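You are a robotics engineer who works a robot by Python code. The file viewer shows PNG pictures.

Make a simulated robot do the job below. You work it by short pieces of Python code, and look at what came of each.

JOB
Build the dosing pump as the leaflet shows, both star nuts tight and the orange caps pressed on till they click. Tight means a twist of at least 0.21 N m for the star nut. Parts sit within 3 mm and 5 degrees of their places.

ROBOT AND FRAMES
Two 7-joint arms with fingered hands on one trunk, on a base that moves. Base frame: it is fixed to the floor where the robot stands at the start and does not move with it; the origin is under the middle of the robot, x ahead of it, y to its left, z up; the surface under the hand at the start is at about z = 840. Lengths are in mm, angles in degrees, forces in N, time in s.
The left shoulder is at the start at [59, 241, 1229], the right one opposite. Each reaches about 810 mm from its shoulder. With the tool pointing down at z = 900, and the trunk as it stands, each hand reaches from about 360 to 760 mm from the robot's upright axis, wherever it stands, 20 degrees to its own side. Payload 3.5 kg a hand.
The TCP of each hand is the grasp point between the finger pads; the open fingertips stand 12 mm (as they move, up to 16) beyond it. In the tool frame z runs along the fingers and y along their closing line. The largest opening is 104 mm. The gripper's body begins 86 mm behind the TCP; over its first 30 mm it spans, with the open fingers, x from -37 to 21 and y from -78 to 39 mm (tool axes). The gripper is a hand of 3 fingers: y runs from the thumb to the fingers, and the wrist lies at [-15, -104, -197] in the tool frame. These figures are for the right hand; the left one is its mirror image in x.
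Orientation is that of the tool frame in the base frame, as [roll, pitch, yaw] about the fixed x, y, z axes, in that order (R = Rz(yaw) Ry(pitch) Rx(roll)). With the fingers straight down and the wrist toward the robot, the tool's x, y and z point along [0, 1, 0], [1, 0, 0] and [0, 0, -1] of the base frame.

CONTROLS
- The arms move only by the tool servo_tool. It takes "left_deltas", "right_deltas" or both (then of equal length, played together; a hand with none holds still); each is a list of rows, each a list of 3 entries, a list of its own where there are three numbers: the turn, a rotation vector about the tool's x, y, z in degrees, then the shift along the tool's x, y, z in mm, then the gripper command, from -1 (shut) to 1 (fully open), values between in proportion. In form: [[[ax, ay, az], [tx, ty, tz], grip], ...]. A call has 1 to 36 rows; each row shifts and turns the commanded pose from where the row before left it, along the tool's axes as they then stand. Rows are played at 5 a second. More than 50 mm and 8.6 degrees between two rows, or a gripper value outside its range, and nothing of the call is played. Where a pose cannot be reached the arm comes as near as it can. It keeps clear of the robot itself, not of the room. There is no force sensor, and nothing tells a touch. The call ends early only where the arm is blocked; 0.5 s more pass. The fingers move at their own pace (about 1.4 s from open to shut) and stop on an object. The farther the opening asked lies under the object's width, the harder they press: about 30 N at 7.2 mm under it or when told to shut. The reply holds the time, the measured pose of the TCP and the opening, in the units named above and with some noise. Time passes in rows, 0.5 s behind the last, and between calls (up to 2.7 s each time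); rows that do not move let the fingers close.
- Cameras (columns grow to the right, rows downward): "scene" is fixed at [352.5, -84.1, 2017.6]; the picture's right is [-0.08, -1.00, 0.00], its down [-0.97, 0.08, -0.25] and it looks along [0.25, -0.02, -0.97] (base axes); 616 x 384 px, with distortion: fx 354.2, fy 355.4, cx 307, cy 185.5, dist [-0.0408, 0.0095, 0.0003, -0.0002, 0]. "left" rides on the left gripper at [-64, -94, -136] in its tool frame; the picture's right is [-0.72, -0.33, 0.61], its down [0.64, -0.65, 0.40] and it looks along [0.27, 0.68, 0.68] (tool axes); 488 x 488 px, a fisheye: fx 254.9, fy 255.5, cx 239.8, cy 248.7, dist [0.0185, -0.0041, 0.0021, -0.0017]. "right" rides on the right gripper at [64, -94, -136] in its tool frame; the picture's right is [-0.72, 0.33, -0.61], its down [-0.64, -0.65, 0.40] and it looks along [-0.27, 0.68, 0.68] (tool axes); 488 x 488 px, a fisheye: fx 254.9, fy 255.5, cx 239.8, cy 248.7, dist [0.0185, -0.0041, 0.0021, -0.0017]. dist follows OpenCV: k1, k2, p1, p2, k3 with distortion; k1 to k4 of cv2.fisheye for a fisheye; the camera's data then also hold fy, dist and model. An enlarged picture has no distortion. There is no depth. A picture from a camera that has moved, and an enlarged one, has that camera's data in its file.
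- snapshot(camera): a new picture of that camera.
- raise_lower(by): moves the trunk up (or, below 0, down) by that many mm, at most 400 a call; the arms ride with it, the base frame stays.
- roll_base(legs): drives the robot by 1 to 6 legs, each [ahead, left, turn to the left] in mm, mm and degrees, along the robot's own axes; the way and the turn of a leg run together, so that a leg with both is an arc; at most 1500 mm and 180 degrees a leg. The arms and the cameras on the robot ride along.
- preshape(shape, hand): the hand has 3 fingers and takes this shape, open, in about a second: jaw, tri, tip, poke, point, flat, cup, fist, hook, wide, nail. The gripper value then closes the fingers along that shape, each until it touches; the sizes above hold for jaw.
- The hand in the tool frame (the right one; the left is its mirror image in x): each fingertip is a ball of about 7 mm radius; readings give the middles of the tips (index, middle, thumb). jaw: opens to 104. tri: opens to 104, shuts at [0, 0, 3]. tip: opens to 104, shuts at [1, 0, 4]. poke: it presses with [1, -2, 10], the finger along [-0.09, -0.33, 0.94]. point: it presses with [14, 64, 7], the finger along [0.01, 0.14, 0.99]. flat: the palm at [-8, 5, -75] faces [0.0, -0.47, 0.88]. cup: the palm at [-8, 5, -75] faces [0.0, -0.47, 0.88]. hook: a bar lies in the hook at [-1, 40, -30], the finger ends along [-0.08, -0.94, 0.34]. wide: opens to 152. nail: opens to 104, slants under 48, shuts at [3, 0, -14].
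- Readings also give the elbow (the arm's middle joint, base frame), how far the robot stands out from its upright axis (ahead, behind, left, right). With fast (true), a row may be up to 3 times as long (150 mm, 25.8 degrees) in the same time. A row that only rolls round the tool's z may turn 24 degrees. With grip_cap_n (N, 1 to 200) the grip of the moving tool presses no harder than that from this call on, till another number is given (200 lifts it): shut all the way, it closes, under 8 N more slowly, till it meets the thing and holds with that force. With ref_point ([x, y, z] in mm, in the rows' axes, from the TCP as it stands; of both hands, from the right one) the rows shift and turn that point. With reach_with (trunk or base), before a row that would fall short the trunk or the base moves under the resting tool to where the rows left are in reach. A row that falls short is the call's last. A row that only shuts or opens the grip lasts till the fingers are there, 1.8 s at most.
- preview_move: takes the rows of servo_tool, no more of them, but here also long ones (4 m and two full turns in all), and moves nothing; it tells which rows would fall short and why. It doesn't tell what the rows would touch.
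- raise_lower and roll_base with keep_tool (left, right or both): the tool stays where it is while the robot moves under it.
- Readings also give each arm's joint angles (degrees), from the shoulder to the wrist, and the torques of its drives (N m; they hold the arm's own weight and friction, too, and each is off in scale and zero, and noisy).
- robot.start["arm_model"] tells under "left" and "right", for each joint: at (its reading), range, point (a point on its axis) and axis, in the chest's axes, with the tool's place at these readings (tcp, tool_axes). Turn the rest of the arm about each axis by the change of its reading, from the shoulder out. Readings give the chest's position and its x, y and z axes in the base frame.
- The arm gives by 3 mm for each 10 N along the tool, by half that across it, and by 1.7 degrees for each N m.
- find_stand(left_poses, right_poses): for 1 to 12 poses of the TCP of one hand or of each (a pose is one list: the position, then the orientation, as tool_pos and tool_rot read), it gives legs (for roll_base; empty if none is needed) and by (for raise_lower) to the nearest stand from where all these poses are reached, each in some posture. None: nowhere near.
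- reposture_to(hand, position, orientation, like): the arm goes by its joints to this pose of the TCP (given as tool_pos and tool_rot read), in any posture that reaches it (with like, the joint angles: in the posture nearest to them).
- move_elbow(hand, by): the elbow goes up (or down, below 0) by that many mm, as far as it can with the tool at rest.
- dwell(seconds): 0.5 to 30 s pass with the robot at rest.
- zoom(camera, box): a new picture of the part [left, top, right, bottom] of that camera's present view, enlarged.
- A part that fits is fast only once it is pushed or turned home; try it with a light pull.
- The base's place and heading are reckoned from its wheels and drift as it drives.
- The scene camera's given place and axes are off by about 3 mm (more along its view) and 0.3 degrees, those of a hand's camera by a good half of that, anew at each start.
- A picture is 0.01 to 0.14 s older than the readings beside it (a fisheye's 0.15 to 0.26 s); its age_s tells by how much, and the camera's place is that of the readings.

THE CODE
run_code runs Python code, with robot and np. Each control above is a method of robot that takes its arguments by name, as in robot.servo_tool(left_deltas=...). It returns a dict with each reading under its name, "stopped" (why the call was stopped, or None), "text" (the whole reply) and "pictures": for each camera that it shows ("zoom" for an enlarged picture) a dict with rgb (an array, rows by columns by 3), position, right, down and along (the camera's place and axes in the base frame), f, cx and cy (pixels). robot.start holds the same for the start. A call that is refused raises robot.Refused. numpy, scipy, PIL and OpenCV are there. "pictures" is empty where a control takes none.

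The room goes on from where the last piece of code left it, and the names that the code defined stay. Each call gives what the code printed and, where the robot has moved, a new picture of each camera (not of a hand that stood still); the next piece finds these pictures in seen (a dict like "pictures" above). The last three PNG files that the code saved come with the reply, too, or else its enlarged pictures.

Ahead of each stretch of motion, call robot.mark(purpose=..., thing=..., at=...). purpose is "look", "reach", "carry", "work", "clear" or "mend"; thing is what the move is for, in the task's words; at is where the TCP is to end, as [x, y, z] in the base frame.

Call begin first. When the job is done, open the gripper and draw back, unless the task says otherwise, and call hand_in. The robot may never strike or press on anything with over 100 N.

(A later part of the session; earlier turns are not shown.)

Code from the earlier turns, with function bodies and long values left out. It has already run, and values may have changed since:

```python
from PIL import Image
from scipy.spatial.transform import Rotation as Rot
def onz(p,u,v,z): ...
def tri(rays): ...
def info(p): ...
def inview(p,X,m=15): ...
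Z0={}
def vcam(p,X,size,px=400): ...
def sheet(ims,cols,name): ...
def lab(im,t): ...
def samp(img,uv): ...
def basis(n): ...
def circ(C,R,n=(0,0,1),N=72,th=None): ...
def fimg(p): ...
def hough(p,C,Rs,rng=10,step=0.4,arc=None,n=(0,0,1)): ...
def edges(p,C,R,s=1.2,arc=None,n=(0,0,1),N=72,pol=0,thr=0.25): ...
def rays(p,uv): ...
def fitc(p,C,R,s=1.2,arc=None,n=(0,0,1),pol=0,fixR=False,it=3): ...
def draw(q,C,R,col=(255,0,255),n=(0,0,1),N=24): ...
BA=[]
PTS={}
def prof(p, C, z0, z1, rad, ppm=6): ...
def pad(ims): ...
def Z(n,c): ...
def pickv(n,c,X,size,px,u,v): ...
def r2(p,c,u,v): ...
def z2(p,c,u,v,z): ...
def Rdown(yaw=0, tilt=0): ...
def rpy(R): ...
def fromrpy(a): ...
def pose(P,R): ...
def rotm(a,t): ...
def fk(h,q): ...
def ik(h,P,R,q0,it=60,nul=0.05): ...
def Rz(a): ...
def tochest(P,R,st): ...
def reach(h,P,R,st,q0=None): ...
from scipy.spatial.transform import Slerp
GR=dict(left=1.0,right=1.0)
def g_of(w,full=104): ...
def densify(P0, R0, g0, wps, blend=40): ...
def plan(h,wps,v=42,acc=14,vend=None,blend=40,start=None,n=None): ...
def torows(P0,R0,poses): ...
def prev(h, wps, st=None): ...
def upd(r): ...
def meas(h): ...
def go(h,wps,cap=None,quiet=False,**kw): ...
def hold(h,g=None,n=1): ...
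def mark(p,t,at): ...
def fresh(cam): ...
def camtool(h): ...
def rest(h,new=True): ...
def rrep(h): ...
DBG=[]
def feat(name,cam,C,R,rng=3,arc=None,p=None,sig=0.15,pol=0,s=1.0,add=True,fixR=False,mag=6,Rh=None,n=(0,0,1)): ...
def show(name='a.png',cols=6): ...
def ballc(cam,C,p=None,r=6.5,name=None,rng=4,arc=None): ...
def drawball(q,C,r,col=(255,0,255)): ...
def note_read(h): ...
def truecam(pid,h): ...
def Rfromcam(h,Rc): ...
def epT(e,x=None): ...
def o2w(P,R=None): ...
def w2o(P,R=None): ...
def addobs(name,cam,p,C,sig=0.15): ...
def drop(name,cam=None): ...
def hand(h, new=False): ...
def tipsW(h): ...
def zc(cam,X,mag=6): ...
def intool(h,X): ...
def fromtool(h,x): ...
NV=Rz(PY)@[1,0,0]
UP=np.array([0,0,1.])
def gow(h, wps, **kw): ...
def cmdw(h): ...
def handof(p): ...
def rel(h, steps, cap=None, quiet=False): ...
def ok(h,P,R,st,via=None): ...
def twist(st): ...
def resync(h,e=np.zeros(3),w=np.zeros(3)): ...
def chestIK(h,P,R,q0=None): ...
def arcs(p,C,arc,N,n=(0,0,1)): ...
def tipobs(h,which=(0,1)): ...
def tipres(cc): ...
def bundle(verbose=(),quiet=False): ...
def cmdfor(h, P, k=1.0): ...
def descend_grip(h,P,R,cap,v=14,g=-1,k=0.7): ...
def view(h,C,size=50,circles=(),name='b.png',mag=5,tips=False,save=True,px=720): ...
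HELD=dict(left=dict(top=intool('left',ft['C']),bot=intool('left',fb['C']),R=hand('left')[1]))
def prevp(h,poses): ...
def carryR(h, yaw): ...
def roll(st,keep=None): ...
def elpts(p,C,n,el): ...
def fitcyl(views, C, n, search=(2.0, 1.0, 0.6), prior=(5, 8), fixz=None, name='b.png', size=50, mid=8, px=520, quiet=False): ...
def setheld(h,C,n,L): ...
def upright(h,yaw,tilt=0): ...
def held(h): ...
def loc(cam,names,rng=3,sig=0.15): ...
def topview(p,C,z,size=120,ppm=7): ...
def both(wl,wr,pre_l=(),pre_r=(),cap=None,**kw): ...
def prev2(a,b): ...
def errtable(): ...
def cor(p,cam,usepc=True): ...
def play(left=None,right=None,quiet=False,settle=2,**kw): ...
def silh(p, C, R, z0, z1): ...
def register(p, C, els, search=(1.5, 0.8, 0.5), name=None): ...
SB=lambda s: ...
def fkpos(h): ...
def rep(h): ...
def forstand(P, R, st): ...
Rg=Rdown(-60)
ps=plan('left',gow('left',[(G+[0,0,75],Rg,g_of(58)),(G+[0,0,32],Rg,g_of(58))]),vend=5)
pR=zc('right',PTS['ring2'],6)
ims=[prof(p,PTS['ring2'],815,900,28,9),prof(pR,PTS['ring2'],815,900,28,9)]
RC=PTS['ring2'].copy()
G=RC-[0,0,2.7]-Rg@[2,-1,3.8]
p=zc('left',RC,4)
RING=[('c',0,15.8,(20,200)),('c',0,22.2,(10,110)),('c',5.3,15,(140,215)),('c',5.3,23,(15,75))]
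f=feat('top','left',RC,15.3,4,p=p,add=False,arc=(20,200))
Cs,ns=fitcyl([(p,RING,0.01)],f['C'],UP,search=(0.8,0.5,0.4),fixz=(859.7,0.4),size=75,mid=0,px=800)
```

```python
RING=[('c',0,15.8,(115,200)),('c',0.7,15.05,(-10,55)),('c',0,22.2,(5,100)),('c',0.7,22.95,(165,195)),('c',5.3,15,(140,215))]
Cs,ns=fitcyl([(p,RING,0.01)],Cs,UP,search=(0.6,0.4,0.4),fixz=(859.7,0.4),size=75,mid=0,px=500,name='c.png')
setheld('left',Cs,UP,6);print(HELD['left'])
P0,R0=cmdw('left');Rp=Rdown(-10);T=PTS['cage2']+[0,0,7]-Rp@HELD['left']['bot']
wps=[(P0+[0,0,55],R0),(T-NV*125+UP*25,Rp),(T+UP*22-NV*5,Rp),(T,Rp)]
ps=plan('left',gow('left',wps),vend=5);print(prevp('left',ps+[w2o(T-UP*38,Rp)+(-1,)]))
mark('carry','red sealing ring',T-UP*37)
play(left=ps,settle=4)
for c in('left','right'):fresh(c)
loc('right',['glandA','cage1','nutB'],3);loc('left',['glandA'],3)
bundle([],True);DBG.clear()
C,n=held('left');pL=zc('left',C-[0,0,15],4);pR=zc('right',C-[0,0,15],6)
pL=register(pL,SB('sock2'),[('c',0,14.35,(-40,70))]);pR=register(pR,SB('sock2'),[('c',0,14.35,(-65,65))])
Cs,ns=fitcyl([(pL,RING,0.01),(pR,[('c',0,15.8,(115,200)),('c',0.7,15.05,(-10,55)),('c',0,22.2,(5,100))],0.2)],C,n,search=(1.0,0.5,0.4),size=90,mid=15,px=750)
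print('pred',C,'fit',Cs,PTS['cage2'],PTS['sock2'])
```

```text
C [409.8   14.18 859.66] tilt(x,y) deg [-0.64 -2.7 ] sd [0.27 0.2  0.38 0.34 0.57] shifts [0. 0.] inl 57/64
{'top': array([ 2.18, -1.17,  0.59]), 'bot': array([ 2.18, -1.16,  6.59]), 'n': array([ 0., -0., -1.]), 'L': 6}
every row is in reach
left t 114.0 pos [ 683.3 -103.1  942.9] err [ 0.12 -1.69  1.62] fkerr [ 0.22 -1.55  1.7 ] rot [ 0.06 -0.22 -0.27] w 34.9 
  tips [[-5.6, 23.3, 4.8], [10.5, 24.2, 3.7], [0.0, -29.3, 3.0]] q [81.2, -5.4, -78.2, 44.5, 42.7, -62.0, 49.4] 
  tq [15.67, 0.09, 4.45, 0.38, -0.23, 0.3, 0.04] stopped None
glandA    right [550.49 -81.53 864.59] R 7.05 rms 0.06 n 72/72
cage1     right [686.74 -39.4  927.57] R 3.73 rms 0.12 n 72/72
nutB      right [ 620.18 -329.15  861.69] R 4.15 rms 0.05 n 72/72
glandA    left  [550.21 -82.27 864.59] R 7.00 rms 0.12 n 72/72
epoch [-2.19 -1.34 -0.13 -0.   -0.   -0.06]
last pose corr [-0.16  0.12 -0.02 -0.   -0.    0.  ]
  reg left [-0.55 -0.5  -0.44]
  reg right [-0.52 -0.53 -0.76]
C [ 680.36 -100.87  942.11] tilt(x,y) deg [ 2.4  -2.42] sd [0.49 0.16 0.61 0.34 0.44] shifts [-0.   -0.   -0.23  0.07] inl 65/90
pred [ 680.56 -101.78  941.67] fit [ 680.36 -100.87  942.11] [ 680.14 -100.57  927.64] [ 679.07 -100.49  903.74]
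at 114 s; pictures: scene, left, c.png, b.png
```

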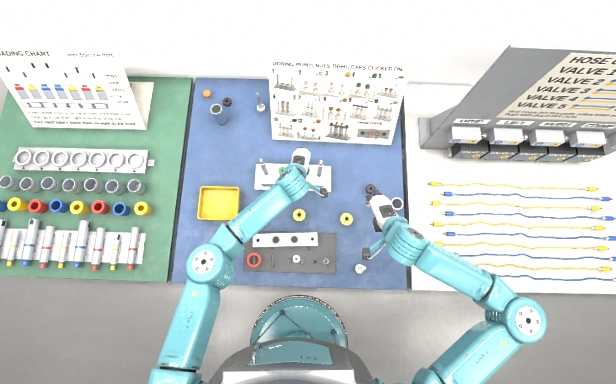

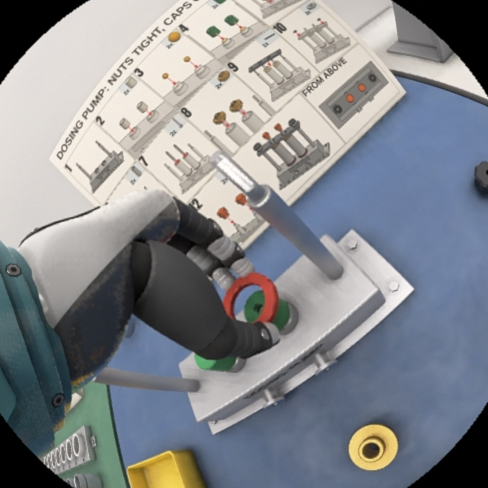

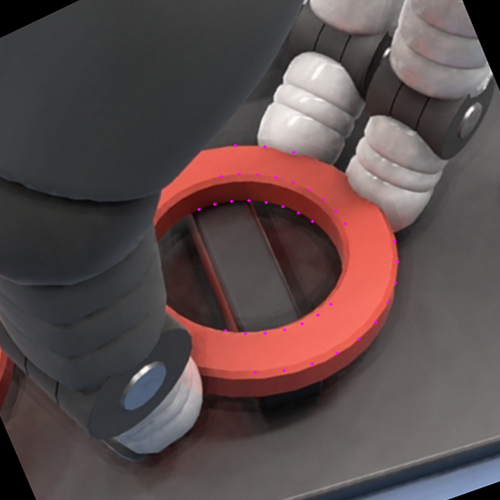

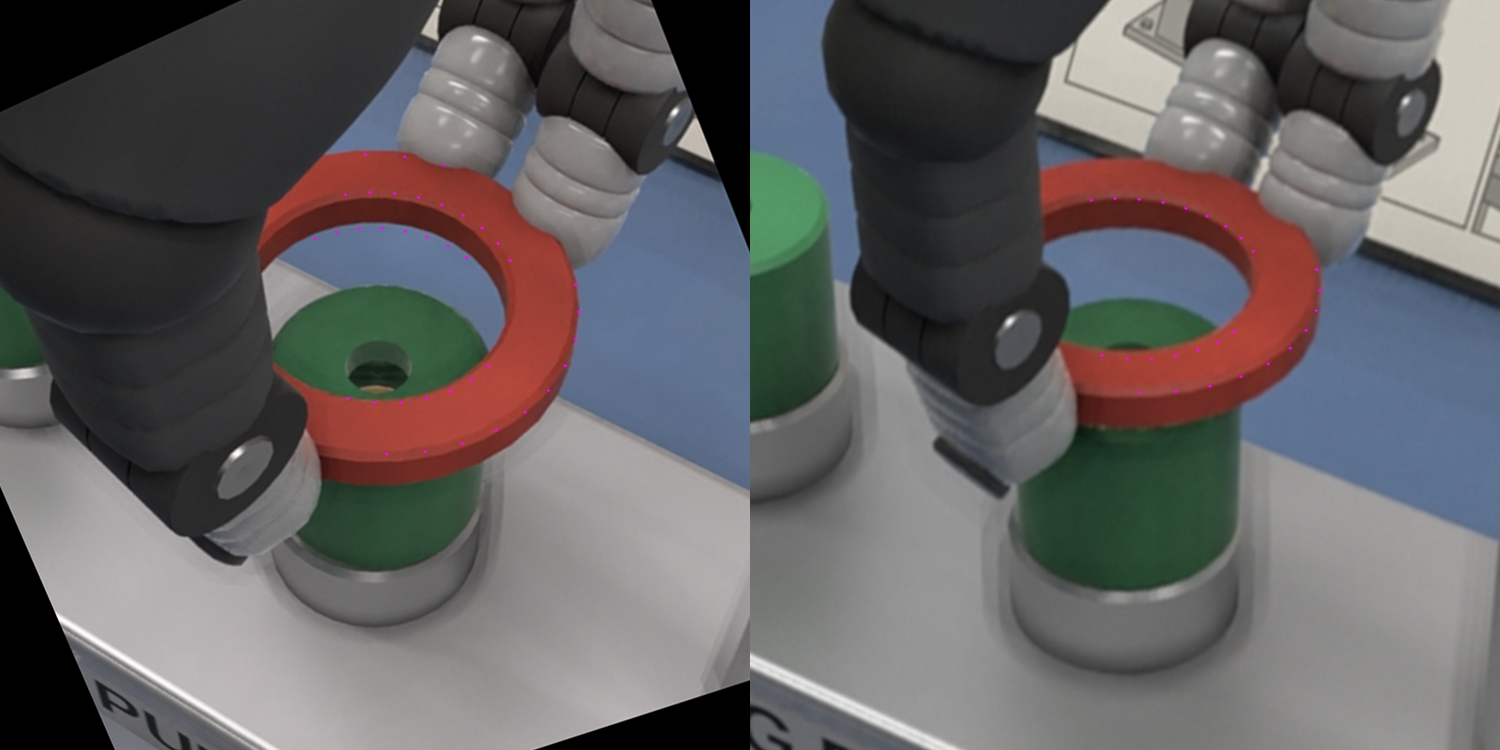

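```python
loc('left',['cage2'],2);bundle(['cage2'],True);DBG.clear()
RING=[('c',0,15.8,(115,200)),('c',0.7,15.05,(-10,55)),('c',0,22.2,(5,100)),('c',0.7,22.95,(165,195)),('c',4.3,15,(140,215)),('c',4.3,23,(0,40))]
C,n=held('left');pL=zc('left',C-[0,0,10],4);pR=zc('right',C-[0,0,10],6)
Cs,ns=fitcyl([(pL,RING,0.01),(pR,RING[:3]+RING[4:],0.2)],C,n,search=(1.0,0.5,0.4),size=80,mid=8,px=750)
print('pred',C,'fit',Cs,PTS['cage2'],PTS['sock2'])
```

```text
cage2     left  [ 679.88 -100.85  927.64] R 3.96 rms 0.09 n 64/70
epoch [-2.18 -1.32 -0.11 -0.01 -0.   -0.05]
cage2 [ 680.17 -100.59  927.58] [0.76 0.58 0.85] [0.02 0.03 0.04 0.08 0.05 0.07]
last pose corr [-0.33  0.03 -0.16 -0.01 -0.01 -0.02]
C [ 679.91 -101.18  942.19] tilt(x,y) deg [ 2.99 -1.79] sd [0.42 0.14 0.52 0.26 0.34] shifts [-0.    0.    0.02  0.39] inl 104/143
pred [ 680.59 -101.71  941.95] fit [ 679.91 -101.18  942.19] [ 680.17 -100.59  927.58] [ 679.07 -100.49  903.72]
at 114 s; pictures: b.png
```

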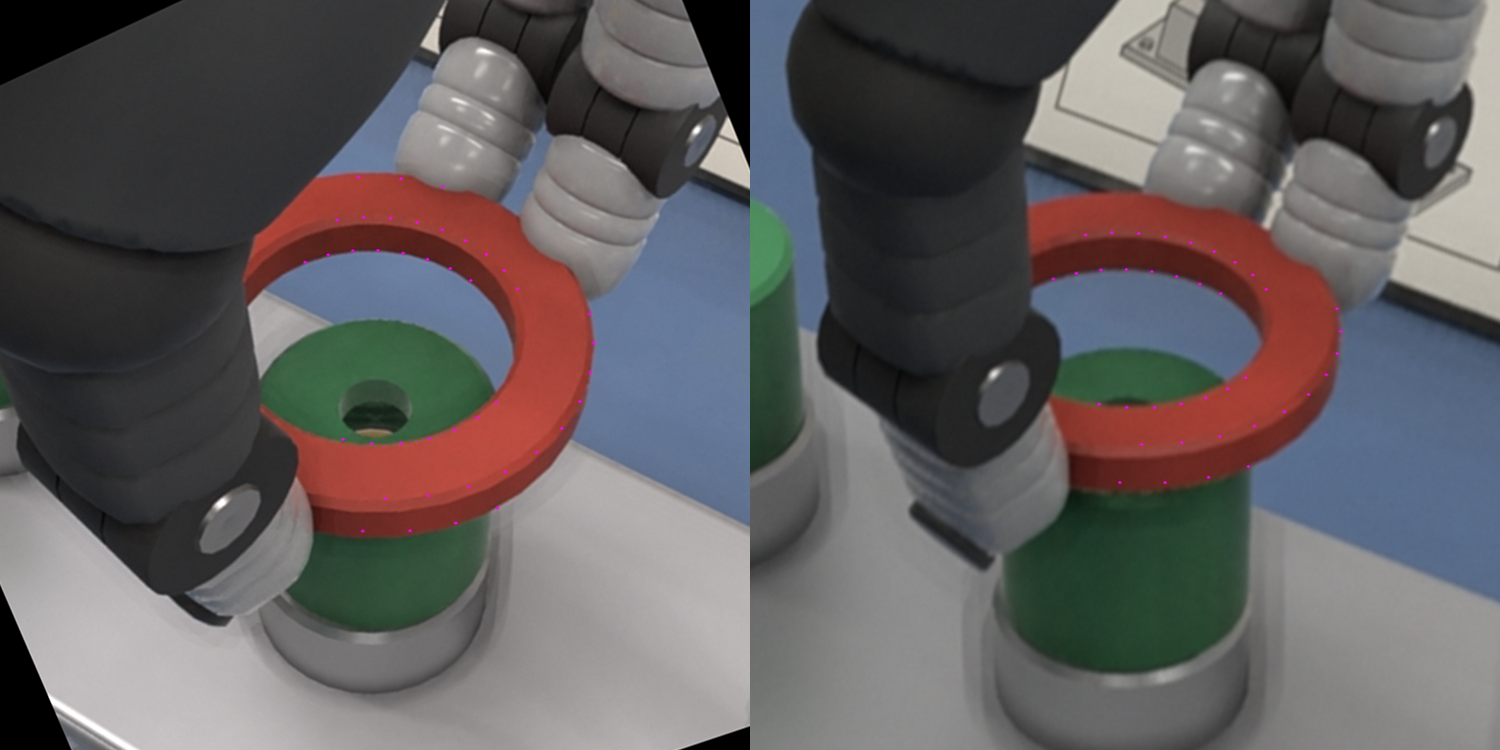

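```python
def move_held(h,tgt,n_rows=4,level=1.0,lat_first=True,key='top',settle=2,quiet=False,cap=None):
    # bring the held part's reference point to tgt (world), relative to where it is measured now
    P,R=hand(h);H=HELD[h];C=P+R@H[key];n=R@H['n'];w=np.cross(n,UP)*level;Pc,Rc=cmdw(h);d=np.array(tgt,float)-C;ps=[]
    for k in range(1,n_rows+1):
        t=k/n_rows;s=t*t*(3-2*t)*0.6+0.4*t;u=min(1,2.2*t) if lat_first else s
        Rk=Rot.from_rotvec(w*u).as_matrix()@Rc;Ck=Pc+Rc@H[key]+d*[u,u,s]
        ps.append(w2o(Ck-Rk@H[key],Rk)+(GR[h],))
    return play(**{h:ps},settle=settle,quiet=quiet,**({'grip_cap_n':cap} if cap else {}))
setheld('left',Cs,ns,5)
move_held('left',[679.7,-100.5,934.8],3,0.8)
fresh('left');loc('left',['cage2','glandA'],2);bundle([],True);show()
C,n=held('left');print(C,np.degrees(n[:2]))
```

```text
left t 115.1 pos [ 682.9 -102.4  934. ] err [-0.06 -1.69 -0.02] fkerr [-0.34 -2.01  1.38] rot [ 0.24  0.27 -0.25] w 34.9 
  tips [[-5.6, 23.3, 4.8], [10.5, 24.2, 3.7], [0.0, -29.3, 3.0]] q [81.3, -2.8, -83.0, 48.9, 43.0, -59.2, 54.8] 
  tq [15.8, 0.02, 4.99, 0.31, -0.24, 0.26, 0.02] stopped None
cage2     left  [ 679.49 -100.9   927.58] R 3.92 rms 0.10 n 70/71
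glandA    left  [550.68 -82.16 864.57] R 6.98 rms 0.10 n 72/72
epoch [-2.22 -1.34 -0.03 -0.01 -0.01 -0.05]
last pose corr [-0.41 -0.39 -0.72 -0.   -0.01 -0.02]
[ 679.04 -100.99  934.51] [ 0.93 -0.46]
at 115 s; pictures: scene, left, a.png
```

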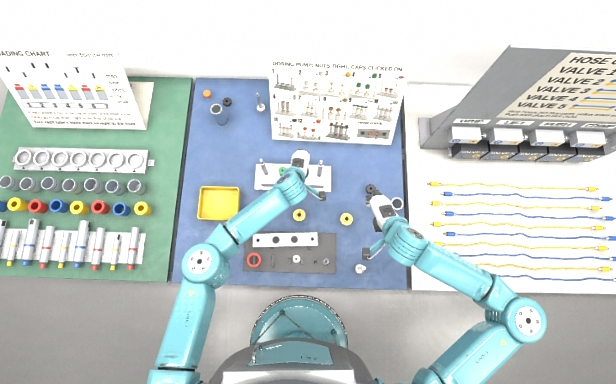

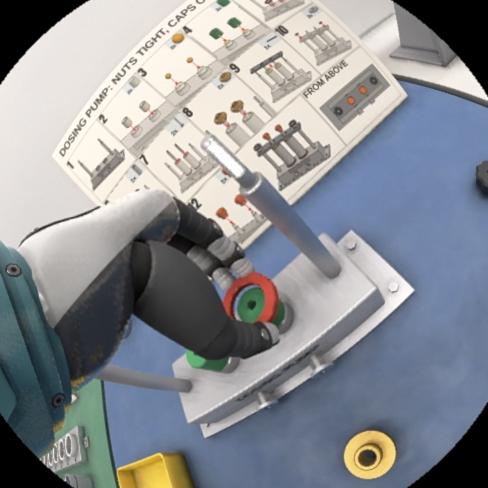

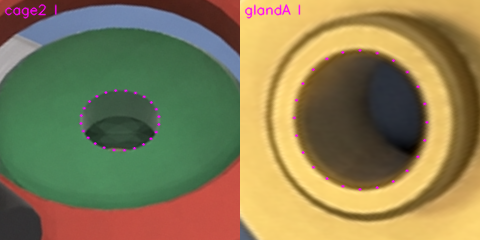

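```python
rel('left',[[0.8,0.45,-1.5],[0.9,0.45,-4],[0.9,0.45,-8],[0.7,0.45,-13],[0.4,0.45,-19],[0.2,0.45,-23.5],[0.2,0.45,-27],[0.2,0.45,-29.5],[0.2,0.45,-30.7]])
for c in('left','right'):fresh(c)
loc('left',['cage1','cage2','glandA'],2);bundle([],True);DBG.clear()
C,n=held('left');print(C,hand('left')[0])
sheet([view(h,PTS['sock2']+[0,0,4],85,[(C,22.2),(C,15.8)],save=False,mag=4 if h=='left' else 6) for h in('left','right')],2,'b.png')
```

```text
left t 117.4 pos [ 682.4 -102.3  904.2] err [-0.76 -2.04  0.88] fkerr [-0.54 -0.91  1.05] rot [ 0.14  0.28 -0.35] w 35.7 
  tips [[-6.1, 24.4, 3.2], [10.5, 24.2, 3.7], [0.0, -29.3, 3.0]] q [78.3, -4.0, -83.6, 45.3, 41.0, -55.5, 54.8] 
  tq [14.89, 0.48, 4.09, -0.95, -0.3, -0.32, -0.11] stopped None
cage1     left  [686.08 -40.6  927.48] R 3.91 rms 0.08 n 67/69
cage2     left  [ 680.06 -100.64  927.52] R 3.97 rms 0.10 n 69/72
glandA not in view
epoch [-2.29 -1.36  0.01 -0.01 -0.01 -0.05]
last pose corr [-0.04 -0.11 -0.73 -0.   -0.   -0.  ]
[ 678.36 -100.97  904.17] [ 679.78 -103.85  904.64]
at 117 s; pictures: scene, left, b.png
```

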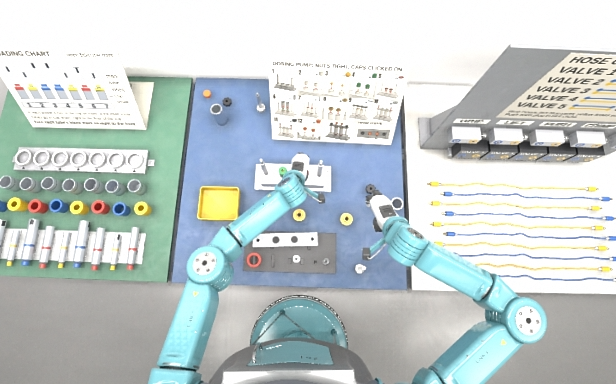

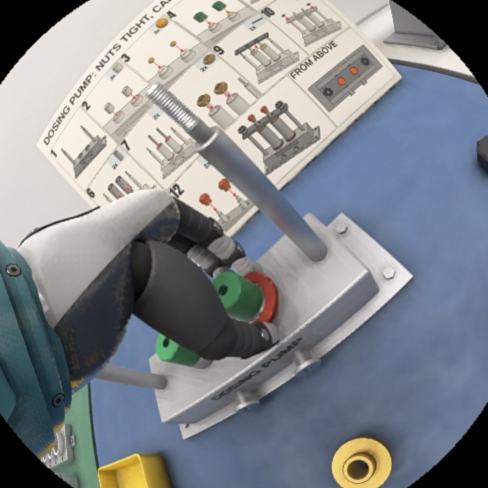

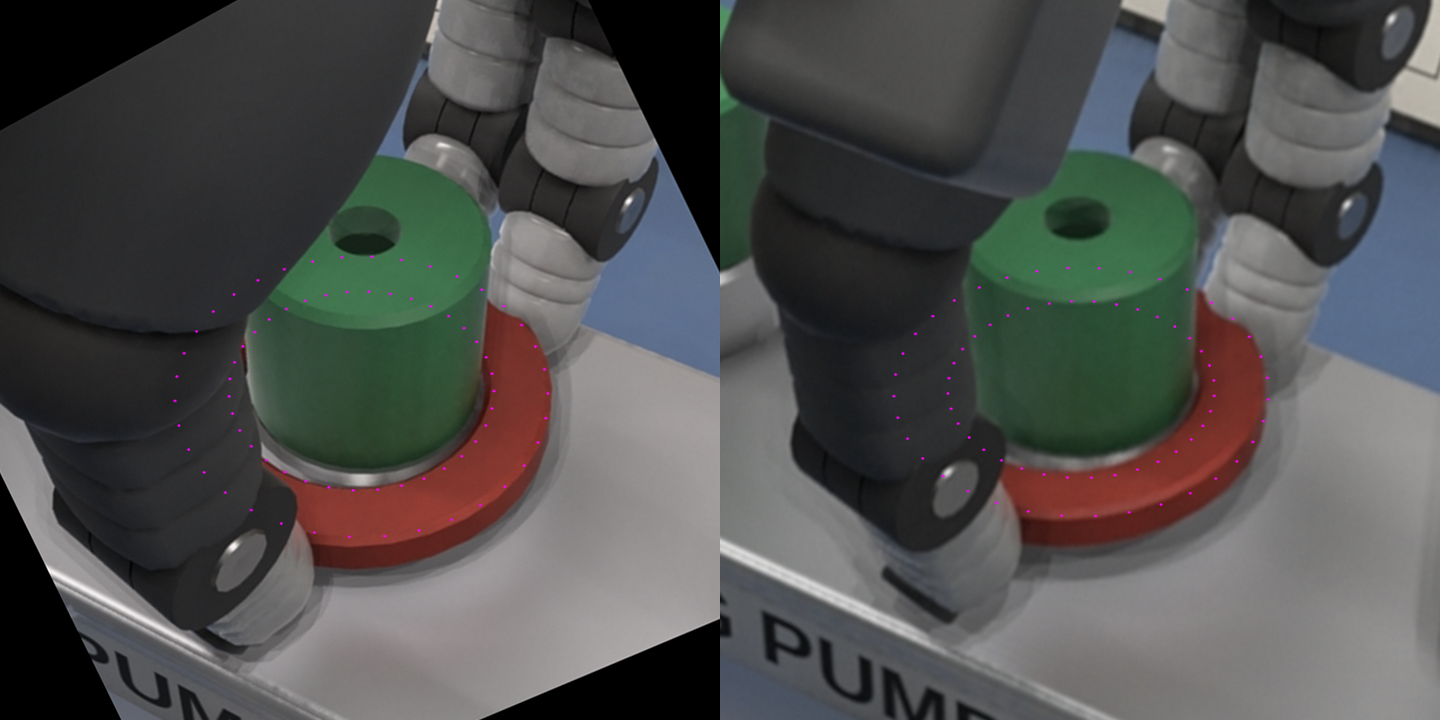

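```python
g=g_of(56);P0,R0=cmdw('left');RC=PTS['ring1'].copy();RC[2]=859.7
G=RC-[0,0,2.7]-Rg@[2,-1,3.8];pre=hold('left',g,2)
ps=pre+plan('left',gow('left',[(P0+UP*75,R0,g),(P0-NV*125+UP*75,R0,g),(G+[15,-5,95],Rg,g_of(58)),(G+UP*32,Rg,g_of(58))]),start=pre[-1],vend=5,blend=32)
print(prevp('left',ps+[w2o(G,Rg)+(0,)]))
mark('reach','second red sealing ring',G)
play(left=ps,settle=3)
for c in('left','right','scene'):fresh(c)
loc('left',['wash1','bridgeR','glandB'],3);loc('right',['cage1','cage2','glandA'],2);bundle([],True);DBG.clear()
C=PTS['sock2']-[0,0,7.5]
sheet([view('right',C,70,[(C,22.2)],save=False,mag=6,px=500),view('scene',C,70,[(C,22.2)],save=False,mag=6,px=500),view('left',RC,70,[(RC,22.2)],save=False,mag=4,px=500)],3,'b.png')
print(hand('left')[0],cmdw('left')[0])
```

```text
every row is in reach
left t 123.0 pos [416.8  73.5 894.5] err [-0.55  0.47  1.68] fkerr [-0.54  0.25  1.45] rot [ 0.03  0.13 -0.05] w 58.1 
  tips [[-4.8, 36.1, 3.4], [11.0, 36.6, 4.3], [-0.1, -36.9, 3.4]] q [72.0, 56.4, -92.8, 127.9, 50.5, -45.9, 24.5] 
  tq [9.0, 2.91, 5.7, 0.97, -0.07, 0.48, 0.06] stopped None
wash1     left  [409.08 -62.89 849.6 ] R 11.00 rms 0.08 n 51/58
bridgeR   left  [ 467.22 -118.96  865.79] R 5.28 rms 0.11 n 55/63
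glandB    left  [ 524.62 -237.81  856.49] R 19.96 rms 0.12 n 38/40
cage1     right [686.75 -39.3  927.41] R 3.77 rms 0.14 n 72/72
cage2     right [680.69 -99.61 927.51] R 3.80 rms 0.08 n 72/72
glandA    right [550.36 -81.56 864.54] R 7.05 rms 0.07 n 72/72
epoch [-2.24 -1.42 -0.03 -0.   -0.   -0.05]
last pose corr [ 0.01  0.31  0.37 -0.02 -0.01  0.01]
[415.04  71.71 893.89] [415.21  71.76 892.79]
at 123 s; pictures: scene, left, b.png
```

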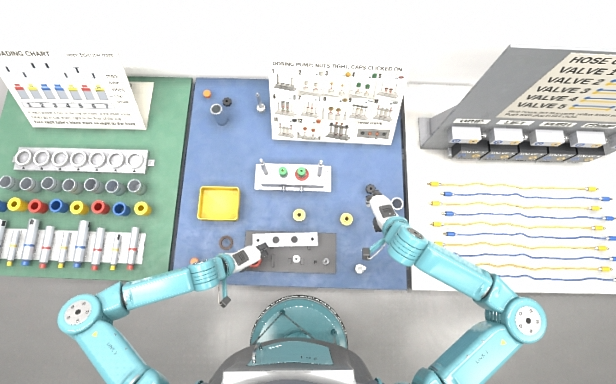

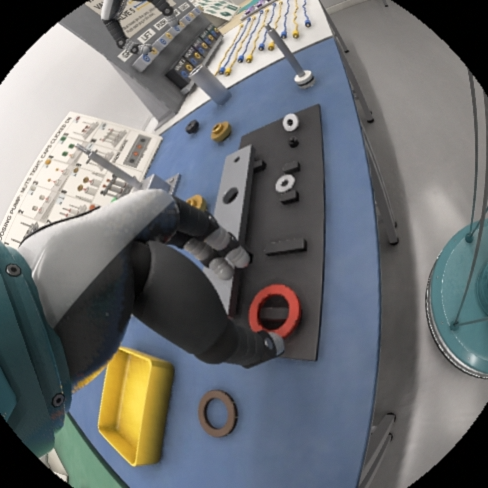

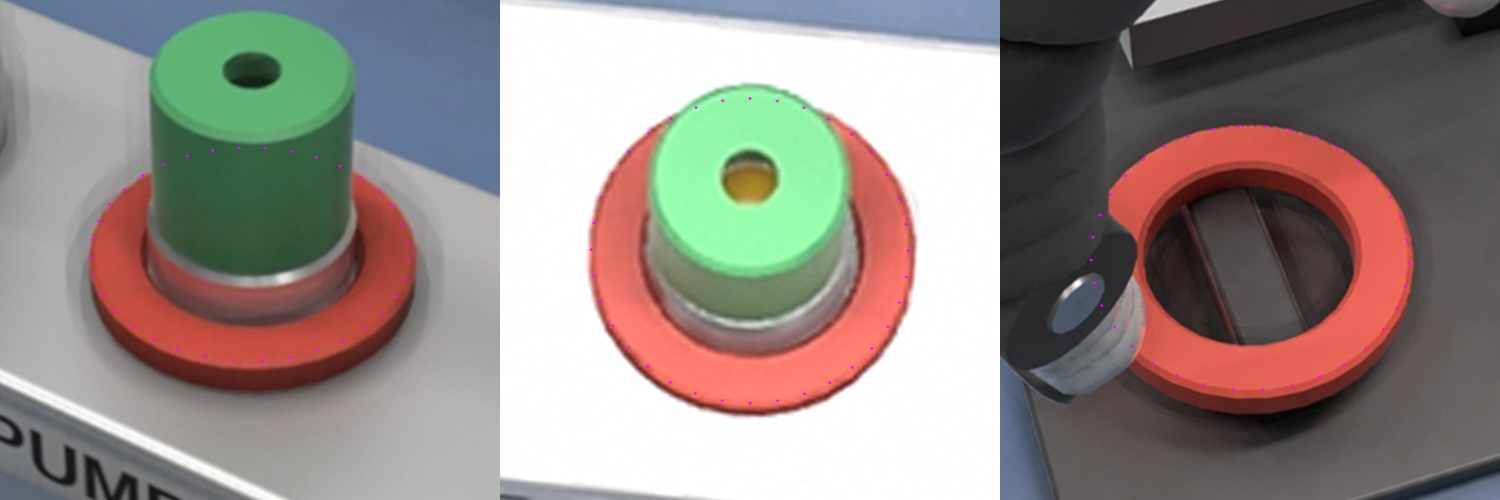

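```python
G=RC-[0,0,2.4]-Rg@[2,-1.3,3.8]
descend_grip('left',G,Rg,8,k=0.8)
fresh('left');loc('left',['wash1','bridgeR','glandB'],3);bundle([],True);DBG.clear()
p=zc('left',RC,4)
f=feat('top','left',RC,22.6,3,p=p,add=False,arc=(20,200));DBG.clear()
Cs,ns=fitcyl([(p,RING,0.01)],f['C'],UP,search=(0.8,0.5,0.4),fixz=(859.7,0.4),size=75,mid=0,px=600)
setheld('left',Cs,ns,5);print(HELD['left'])
```

```text
left t 126.0 pos [416.1  75.4 860. ] err [-1.48  2.54 -0.26] fkerr [-0.88  2.47  0.58] rot [ 0.04  0.14 -0.05] w 38.7 
  tips [[-6.4, 24.4, 3.8], [11.2, 24.4, 4.1], [0.1, -28.5, 3.3]] q [68.9, 55.3, -95.4, 124.3, 45.6, -41.9, 25.2] 
  tq [9.39, 3.03, 5.76, 1.06, 0.01, 0.46, 0.02] stopped None
wash1     left  [408.74 -62.41 849.56] R 10.91 rms 0.09 n 47/56
bridgeR   left  [ 466.39 -117.79  865.79] R 5.27 rms 0.10 n 52/61
glandB    left  [ 523.44 -236.19  856.51] R 19.87 rms 0.15 n 38/40
epoch [-2.22 -1.41 -0.02  0.    0.   -0.04]
last pose corr [-0.41 -0.07 -0.04 -0.02 -0.01 -0.01]
top       left  [415.21  75.69 859.7 ] R 22.80 rms 0.13 n 31/34
C [415.13  74.9  859.78] tilt(x,y) deg [ 0.42 -3.8 ] sd [0.26 0.2  0.38 0.35 0.55] shifts [-0. -0.] inl 52/62
{'top': array([ 1.22, -0.58,  0.6 ]), 'bot': array([ 1.37, -0.88,  5.59]), 'n': array([-0.03,  0.06, -1.  ]), 'L': 5}
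at 126 s; pictures: scene, left, b.png
```

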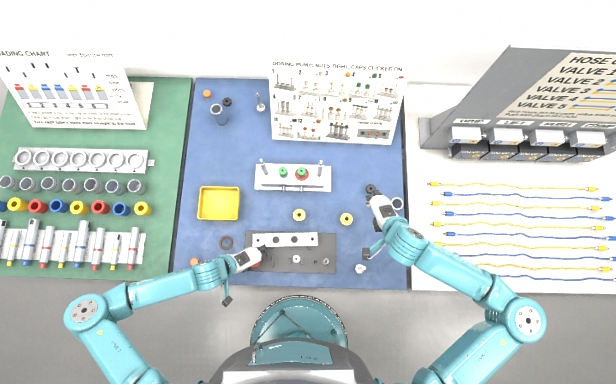

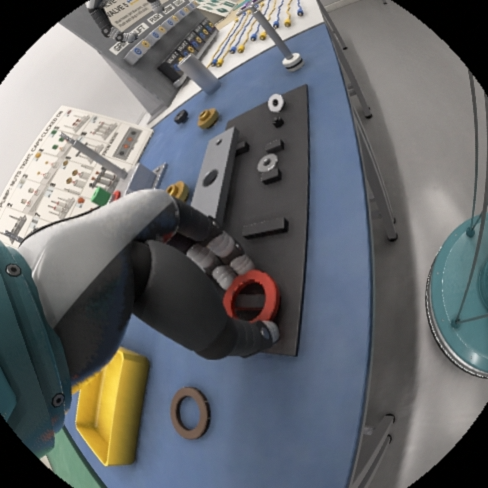

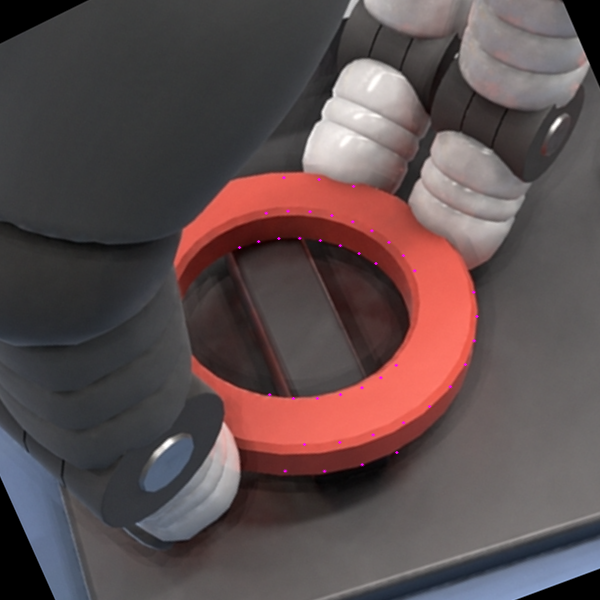

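```python
P0,R0=cmdw('left');Rp=upright('left',-10);Rp=Slerp([0,1],Rot.from_matrix([Rdown(-10),Rp]))([0.7]).as_matrix()[0];T=PTS['cage1']+[0,0,5]-Rp@HELD['left']['bot']
wps=[(P0+[0,0,55],R0),(T-NV*125+UP*25,Rp),(T+UP*22-NV*5,Rp),(T,Rp)]
ps=plan('left',gow('left',wps),vend=4);print(prevp('left',ps+[w2o(T-UP*38,Rp)+(-1,)]))
mark('carry','second red sealing ring',T-UP*35)
play(left=ps,settle=4)
for c in('left','right'):fresh(c)
loc('right',['glandA','cage2','nutB'],3);loc('left',['glandA','cage1','cage2'],3)
bundle([],True);DBG.clear()
C,n=held('left');pL=zc('left',C-[0,0,10],4);pR=zc('right',C-[0,0,10],6)
Cs,ns=fitcyl([(pL,RING,0.01),(pR,RING[:3]+RING[4:],0.2)],C,n,search=(1.0,0.5,0.4),size=80,mid=8,px=750)
print('pred',C,'fit',Cs,PTS['cage1'],PTS['sock1'])
```

```text
every row is in reach
left t 130.5 pos [686.8 -41.2 939.4] err [-2.02 -1.31  1.3 ] fkerr [-1.63 -0.77  1.91] rot [ 0.26 -0.09 -0.22] w 38.1 
  tips [[-5.7, 23.9, 3.9], [11.2, 24.4, 4.1], [0.1, -28.5, 3.3]] q [79.7, 9.2, -79.9, 61.9, 42.2, -61.6, 53.4] 
  tq [16.14, 0.91, 5.61, 0.4, -0.21, 0.32, 0.01] stopped None
glandA    right [550.39 -81.51 864.54] R 7.07 rms 0.06 n 72/72
cage2     right [680.58 -99.75 927.6 ] R 3.80 rms 0.08 n 72/72
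nutB      right [ 620.2  -329.15  861.64] R 4.16 rms 0.05 n 72/72
glandA    left  [550.06 -83.33 864.54] R 7.07 rms 0.06 n 72/72
cage1     left  [685.76 -41.36 927.44] R 3.94 rms 0.10 n 68/70
cage2     left  [ 679.62 -101.41  927.6 ] R 3.93 rms 0.05 n 66/70
epoch [-2.15 -1.33 -0.06  0.01 -0.   -0.05]
last pose corr [-0.9   0.49 -0.06  0.01 -0.01  0.03]
C [685.46 -39.28 938.15] tilt(x,y) deg [-0.08  1.64] sd [0.33 0.12 0.39 0.3  0.28] shifts [-0.   -0.   -0.14  0.18] inl 98/136
pred [684.9  -40.47 939.07] fit [685.46 -39.28 938.15] [686.33 -40.11 927.34] [685.72 -40.97 903.39]
at 131 s; pictures: scene, left, b.png
```

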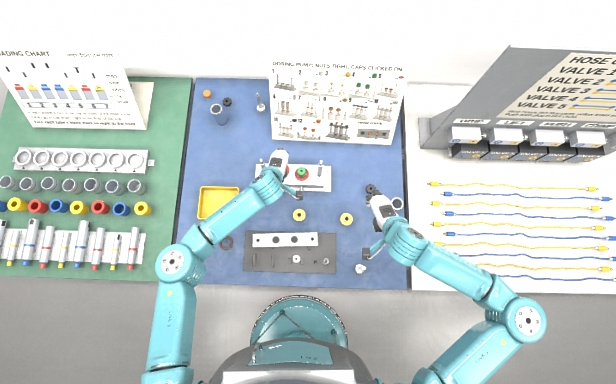

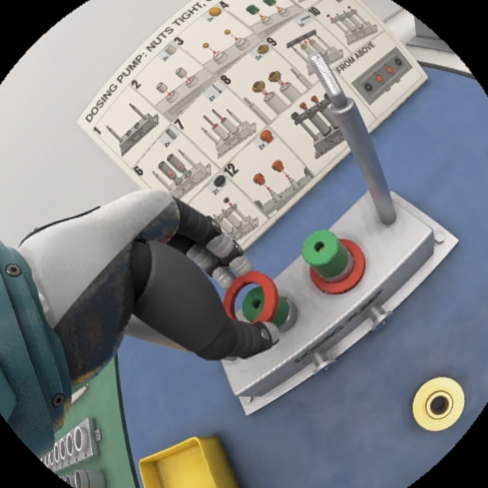

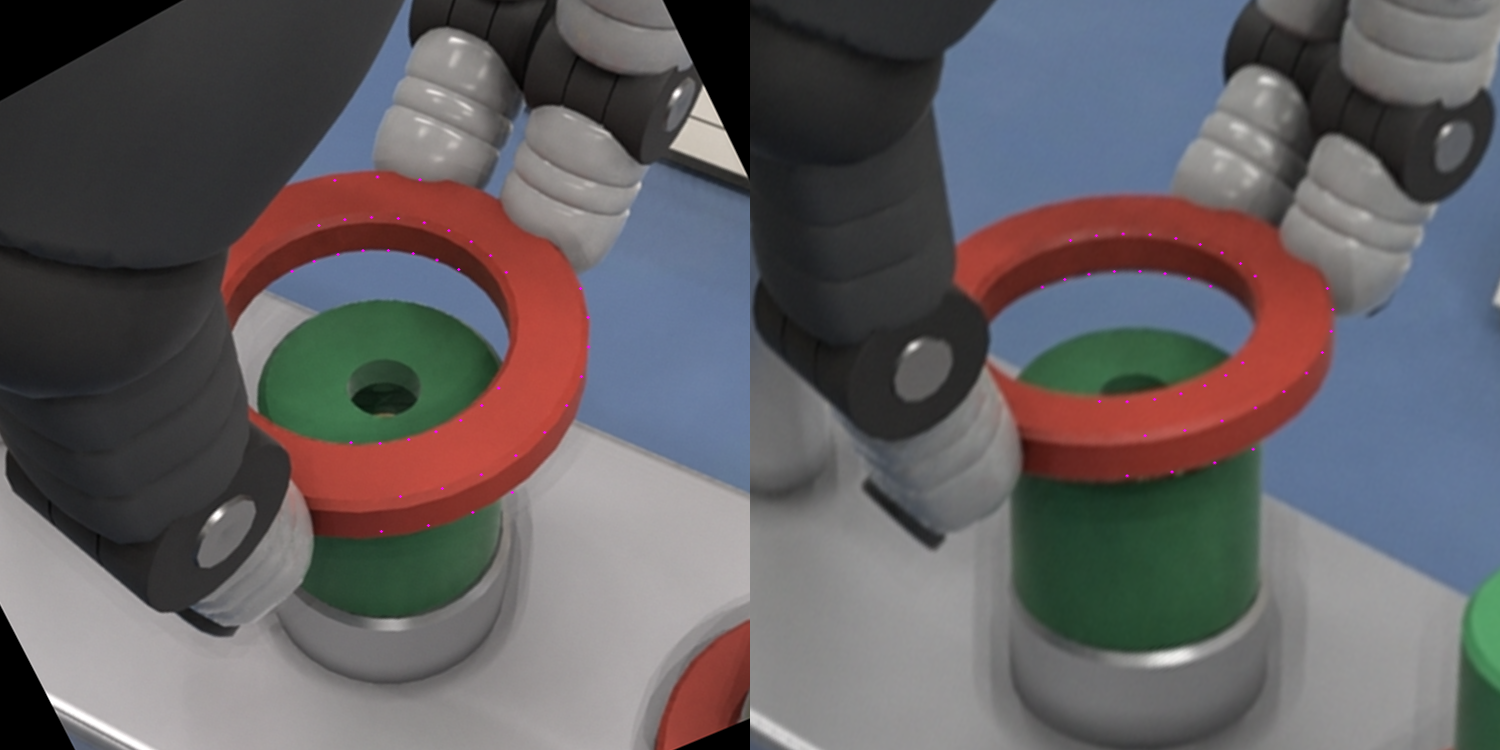

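```python
setheld('left',Cs,ns,5)
rel('left',[[0.3,-1.1,-2],[0.3,-1.1,-3.6]])
fresh('left');loc('left',['cage1','cage2','glandA'],2);bundle([],True);DBG.clear()
C,n=held('left');print(C,np.degrees(n[:2]))
```

```text
left t 131.6 pos [687.5 -40.8 935.2] err [-1.62  0.19  0.7 ] fkerr [-1.11  0.09  0.66] rot [ 0.26 -0.09 -0.22] w 38.1 
  tips [[-5.7, 23.9, 3.9], [11.2, 24.4, 4.1], [0.1, -28.5, 3.3]] q [79.3, 8.8, -80.0, 61.0, 41.9, -61.0, 53.3] 
  tq [16.08, 0.71, 5.67, 0.39, -0.26, 0.29, 0.04] stopped None
cage1     left  [685.67 -39.62 927.34] R 3.94 rms 0.07 n 71/71
cage2     left  [679.7  -99.78 927.45] R 3.94 rms 0.09 n 67/71
glandA    left  [549.85 -81.85 864.45] R 7.07 rms 0.06 n 72/72
epoch [-2.1  -1.36 -0.06  0.01 -0.01 -0.06]
last pose corr [ 0.06 -0.56  0.21  0.03  0.01  0.04]
[686.12 -40.83 933.57] [-0.1   1.75]
at 132 s; pictures: scene, left, 668_zoom.png, 669_zoom.png, 670_zoom.png
```

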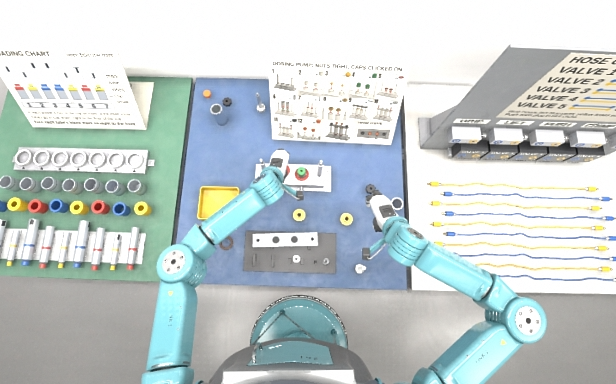

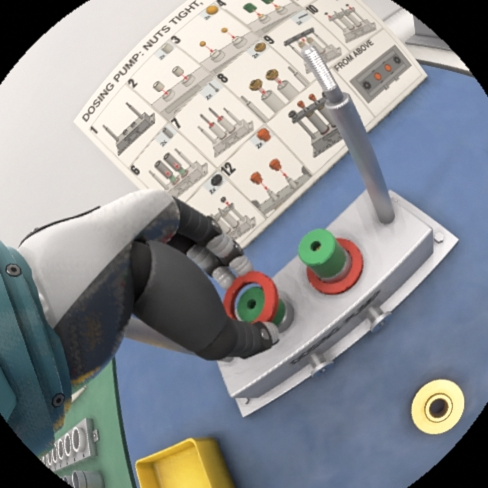

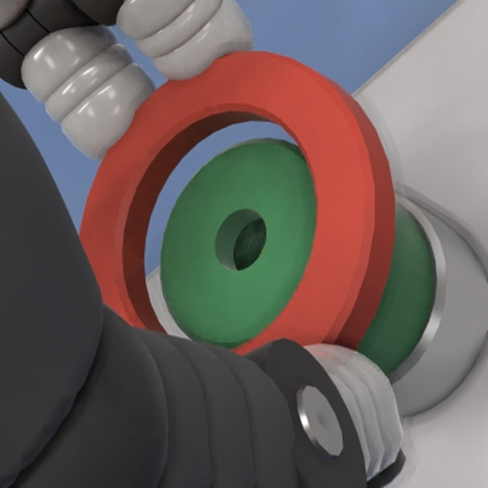

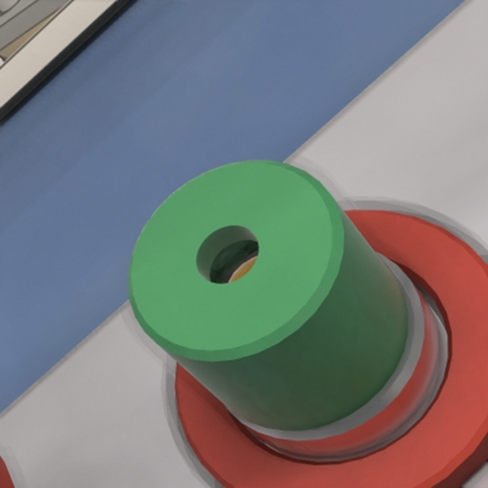

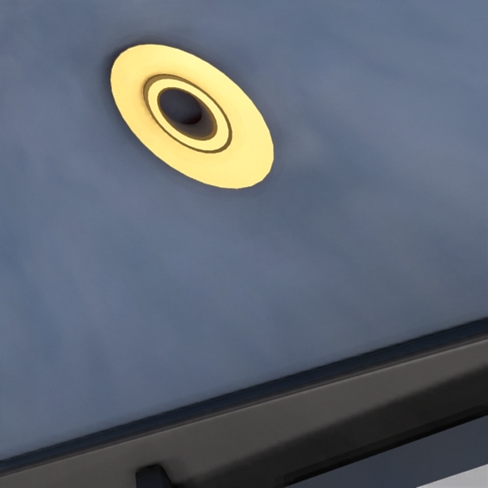

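```python
rel('left',[[0,0.2,-2],[0,0.2,-5],[0,0.2,-9],[-0.1,0.1,-14],[-0.3,0,-19],[-0.4,-0.1,-23],[-0.4,-0.1,-26.5],[-0.4,-0.1,-29],[-0.4,-0.1,-30.2]])
for c in('left','right'):fresh(c)
C,n=held('left');print(C,hand('left')[0])
sheet([view(h,PTS['sock1']+[0,0,4],85,[(C,22.2),(C,15.8)],save=False,mag=4 if h=='left' else 6,px=560) for h in('left','right')],2,'b.png')
```

```text
left t 133.8 pos [687.5 -42.3 907.2] err [-1.22 -1.21  2.9 ] fkerr [-1.43 -1.67  2.06] rot [ 0.26 -0.09 -0.22] w 38.4 
  tips [[-6.3, 24.1, 4.3], [10.7, 25.7, 3.6], [0.9, -28.5, 3.6]] q [76.6, 7.5, -80.6, 58.0, 39.8, -57.8, 53.6] 
  tq [15.51, 0.0, 5.26, 0.27, -0.1, 0.14, -0.02] stopped None
[685.64 -41.81 905.26] [685.41 -44.29 906.82]
at 134 s; pictures: scene, left, b.png
```

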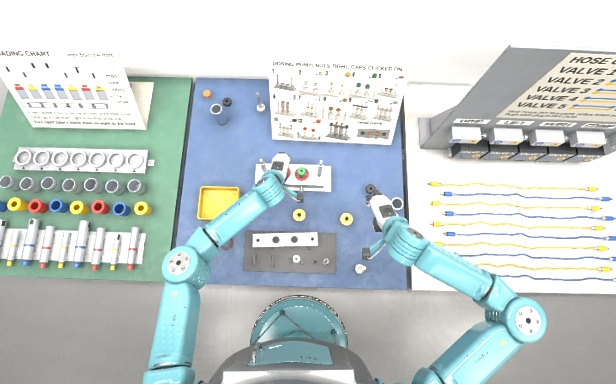

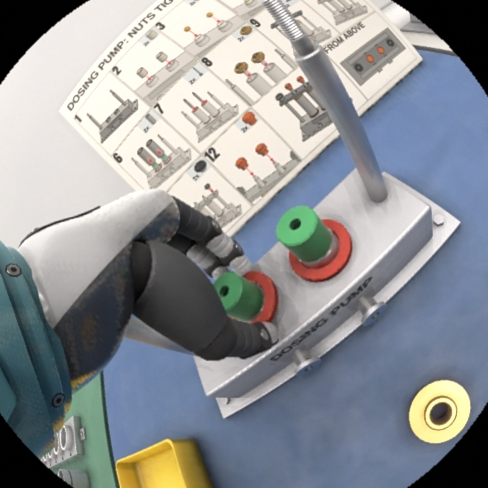

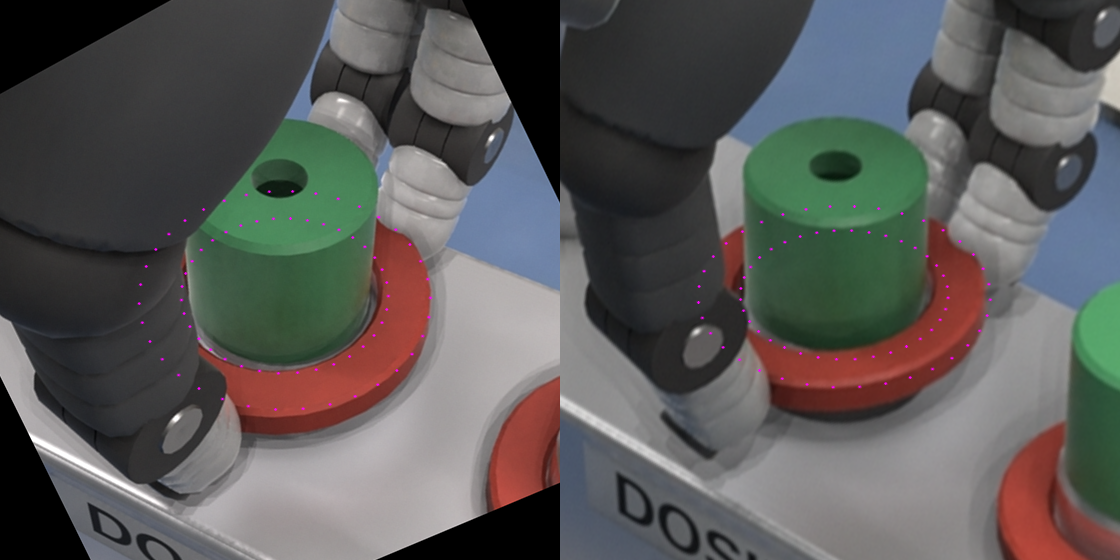

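```python
g=g_of(56);P0,R0=cmdw('left');P0=P0-UP*1.8;pre=[w2o(P0,R0)+(-1,),w2o(P0,R0)+(g,),w2o(P0,R0)+(g,)]
Rb=Rdown(-5);G=PTS['barrelB']-[0,0,10]-Rb@[-2,-1,3.8]
a,b=both([(P0+UP*75,R0,g),(P0-NV*110+UP*95,R0,g),([600,130,1060],Rdown(-30),g),([640,220,1050],Rdown(-40),g)],[(G+[-3,5,85],Rb,g_of(56)),(G+UP*36,Rb,g_of(56))],pre_l=pre,pre_r=hold('right',None,3),vend=5,blend=32)
print(prev2(a,b))
mark('reach','steel barrel',G)
play(left=a,right=b,settle=3)
for c in('left','right','scene'):fresh(c)
loc('right',['nutB','glandB','glandA','barrelB','cage2'],3);loc('left',['cage1','cage2','glandA','cageB'][:3],3);loc('scene',['cage1','cage2'],2);bundle(['barrelB','cage1','cage2'],True);show()
C=PTS['sock1']-[0,0,7.5]
sheet([view('left',C,70,[(C,22.2)],save=False,mag=6,px=500),view('right',C,70,[(C,22.2)],save=False,mag=6,px=500),view('scene',C,70,[(C,22.2)],save=False,mag=6,px=500)],3,'b.png')
print(hand('right')[0],cmdw('right')[0])
```

```text
every row is in reach
left 
left t 139.3 pos [ 641.7  220.5 1052.2] err [-0.15 -0.93  2.19] fkerr [-1.32 -0.99  2.15] rot [ 0.15  0.   -0.06] w 53.7 
  tips [[-6.0, 33.7, 4.1], [10.9, 34.5, 4.8], [1.2, -35.8, 2.9]] q [84.1, 52.4, -67.3, 82.6, 86.5, -65.4, -9.4] 
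  tq [13.68, 2.13, 6.6, -0.13, 0.22, 0.44, 0.07] stopped None
right t 139.3 pos [ 552.2 -387.6  963.6] err [-0.45 -0.37 -0.02] fkerr [-0.44  0.4   0.08] rot [-0.02 -0.31  0.14] w 54.4 
  tips [[5.8, 35.1, 2.8], [-10.7, 34.6, 4.1], [-0.2, -34.6, 2.9]] q [80.2, 64.3, -82.8, 105.9, -127.2, 59.1, -128.0] 
  tq [10.94, 1.41, 6.43, 0.71, -0.52, -0.38, 0.12] stopped None
nutB      right [ 620.24 -329.27  861.54] R 4.22 rms 0.03 n 72/72
glandB    right [ 524.44 -237.05  856.43] R 20.03 rms 0.04 n 40/40
glandA not in view
barrelB   right [ 549.21 -390.85  933.7 ] R 20.10 rms 0.14 n 60/65
cage2     right [ 680.39 -100.11  927.39] R 3.66 rms 0.20 n 64/72
cage1     left  [687.03 -40.23 927.33] R 3.79 rms 0.08 n 72/72
cage2     left  [ 681.04 -100.12  927.39] R 3.76 rms 0.11 n 72/72
glandA    left  [551.47 -82.06 864.46] R 7.02 rms 0.10 n 71/72
cage1     scene [686.41 -40.21 927.33] R 3.80 rms 0.12 n 71/72
cage2     scene [ 680.3  -100.15  927.39] R 3.79 rms 0.11 n 72/72
epoch [-2.14 -1.27 -0.05  0.   -0.01 -0.07]
barrelB [ 548.89 -390.4   933.92] [0.92 0.78 1.4 ] [0.15 0.14 0.05]
cage1 [686.18 -40.23 927.48] [0.7  0.57 0.79] [0.04 0.06 0.03 0.03 0.04 0.12]
cage2 [ 680.21 -100.47  927.41] [0.7  0.56 0.78] [0.1  0.07 0.12 0.06 0.04 0.27]
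[ 549.81 -388.66  963.4 ] [ 550.12 -388.45  963.53]
at 139 s; pictures: scene, right, left, a.png, b.png
```

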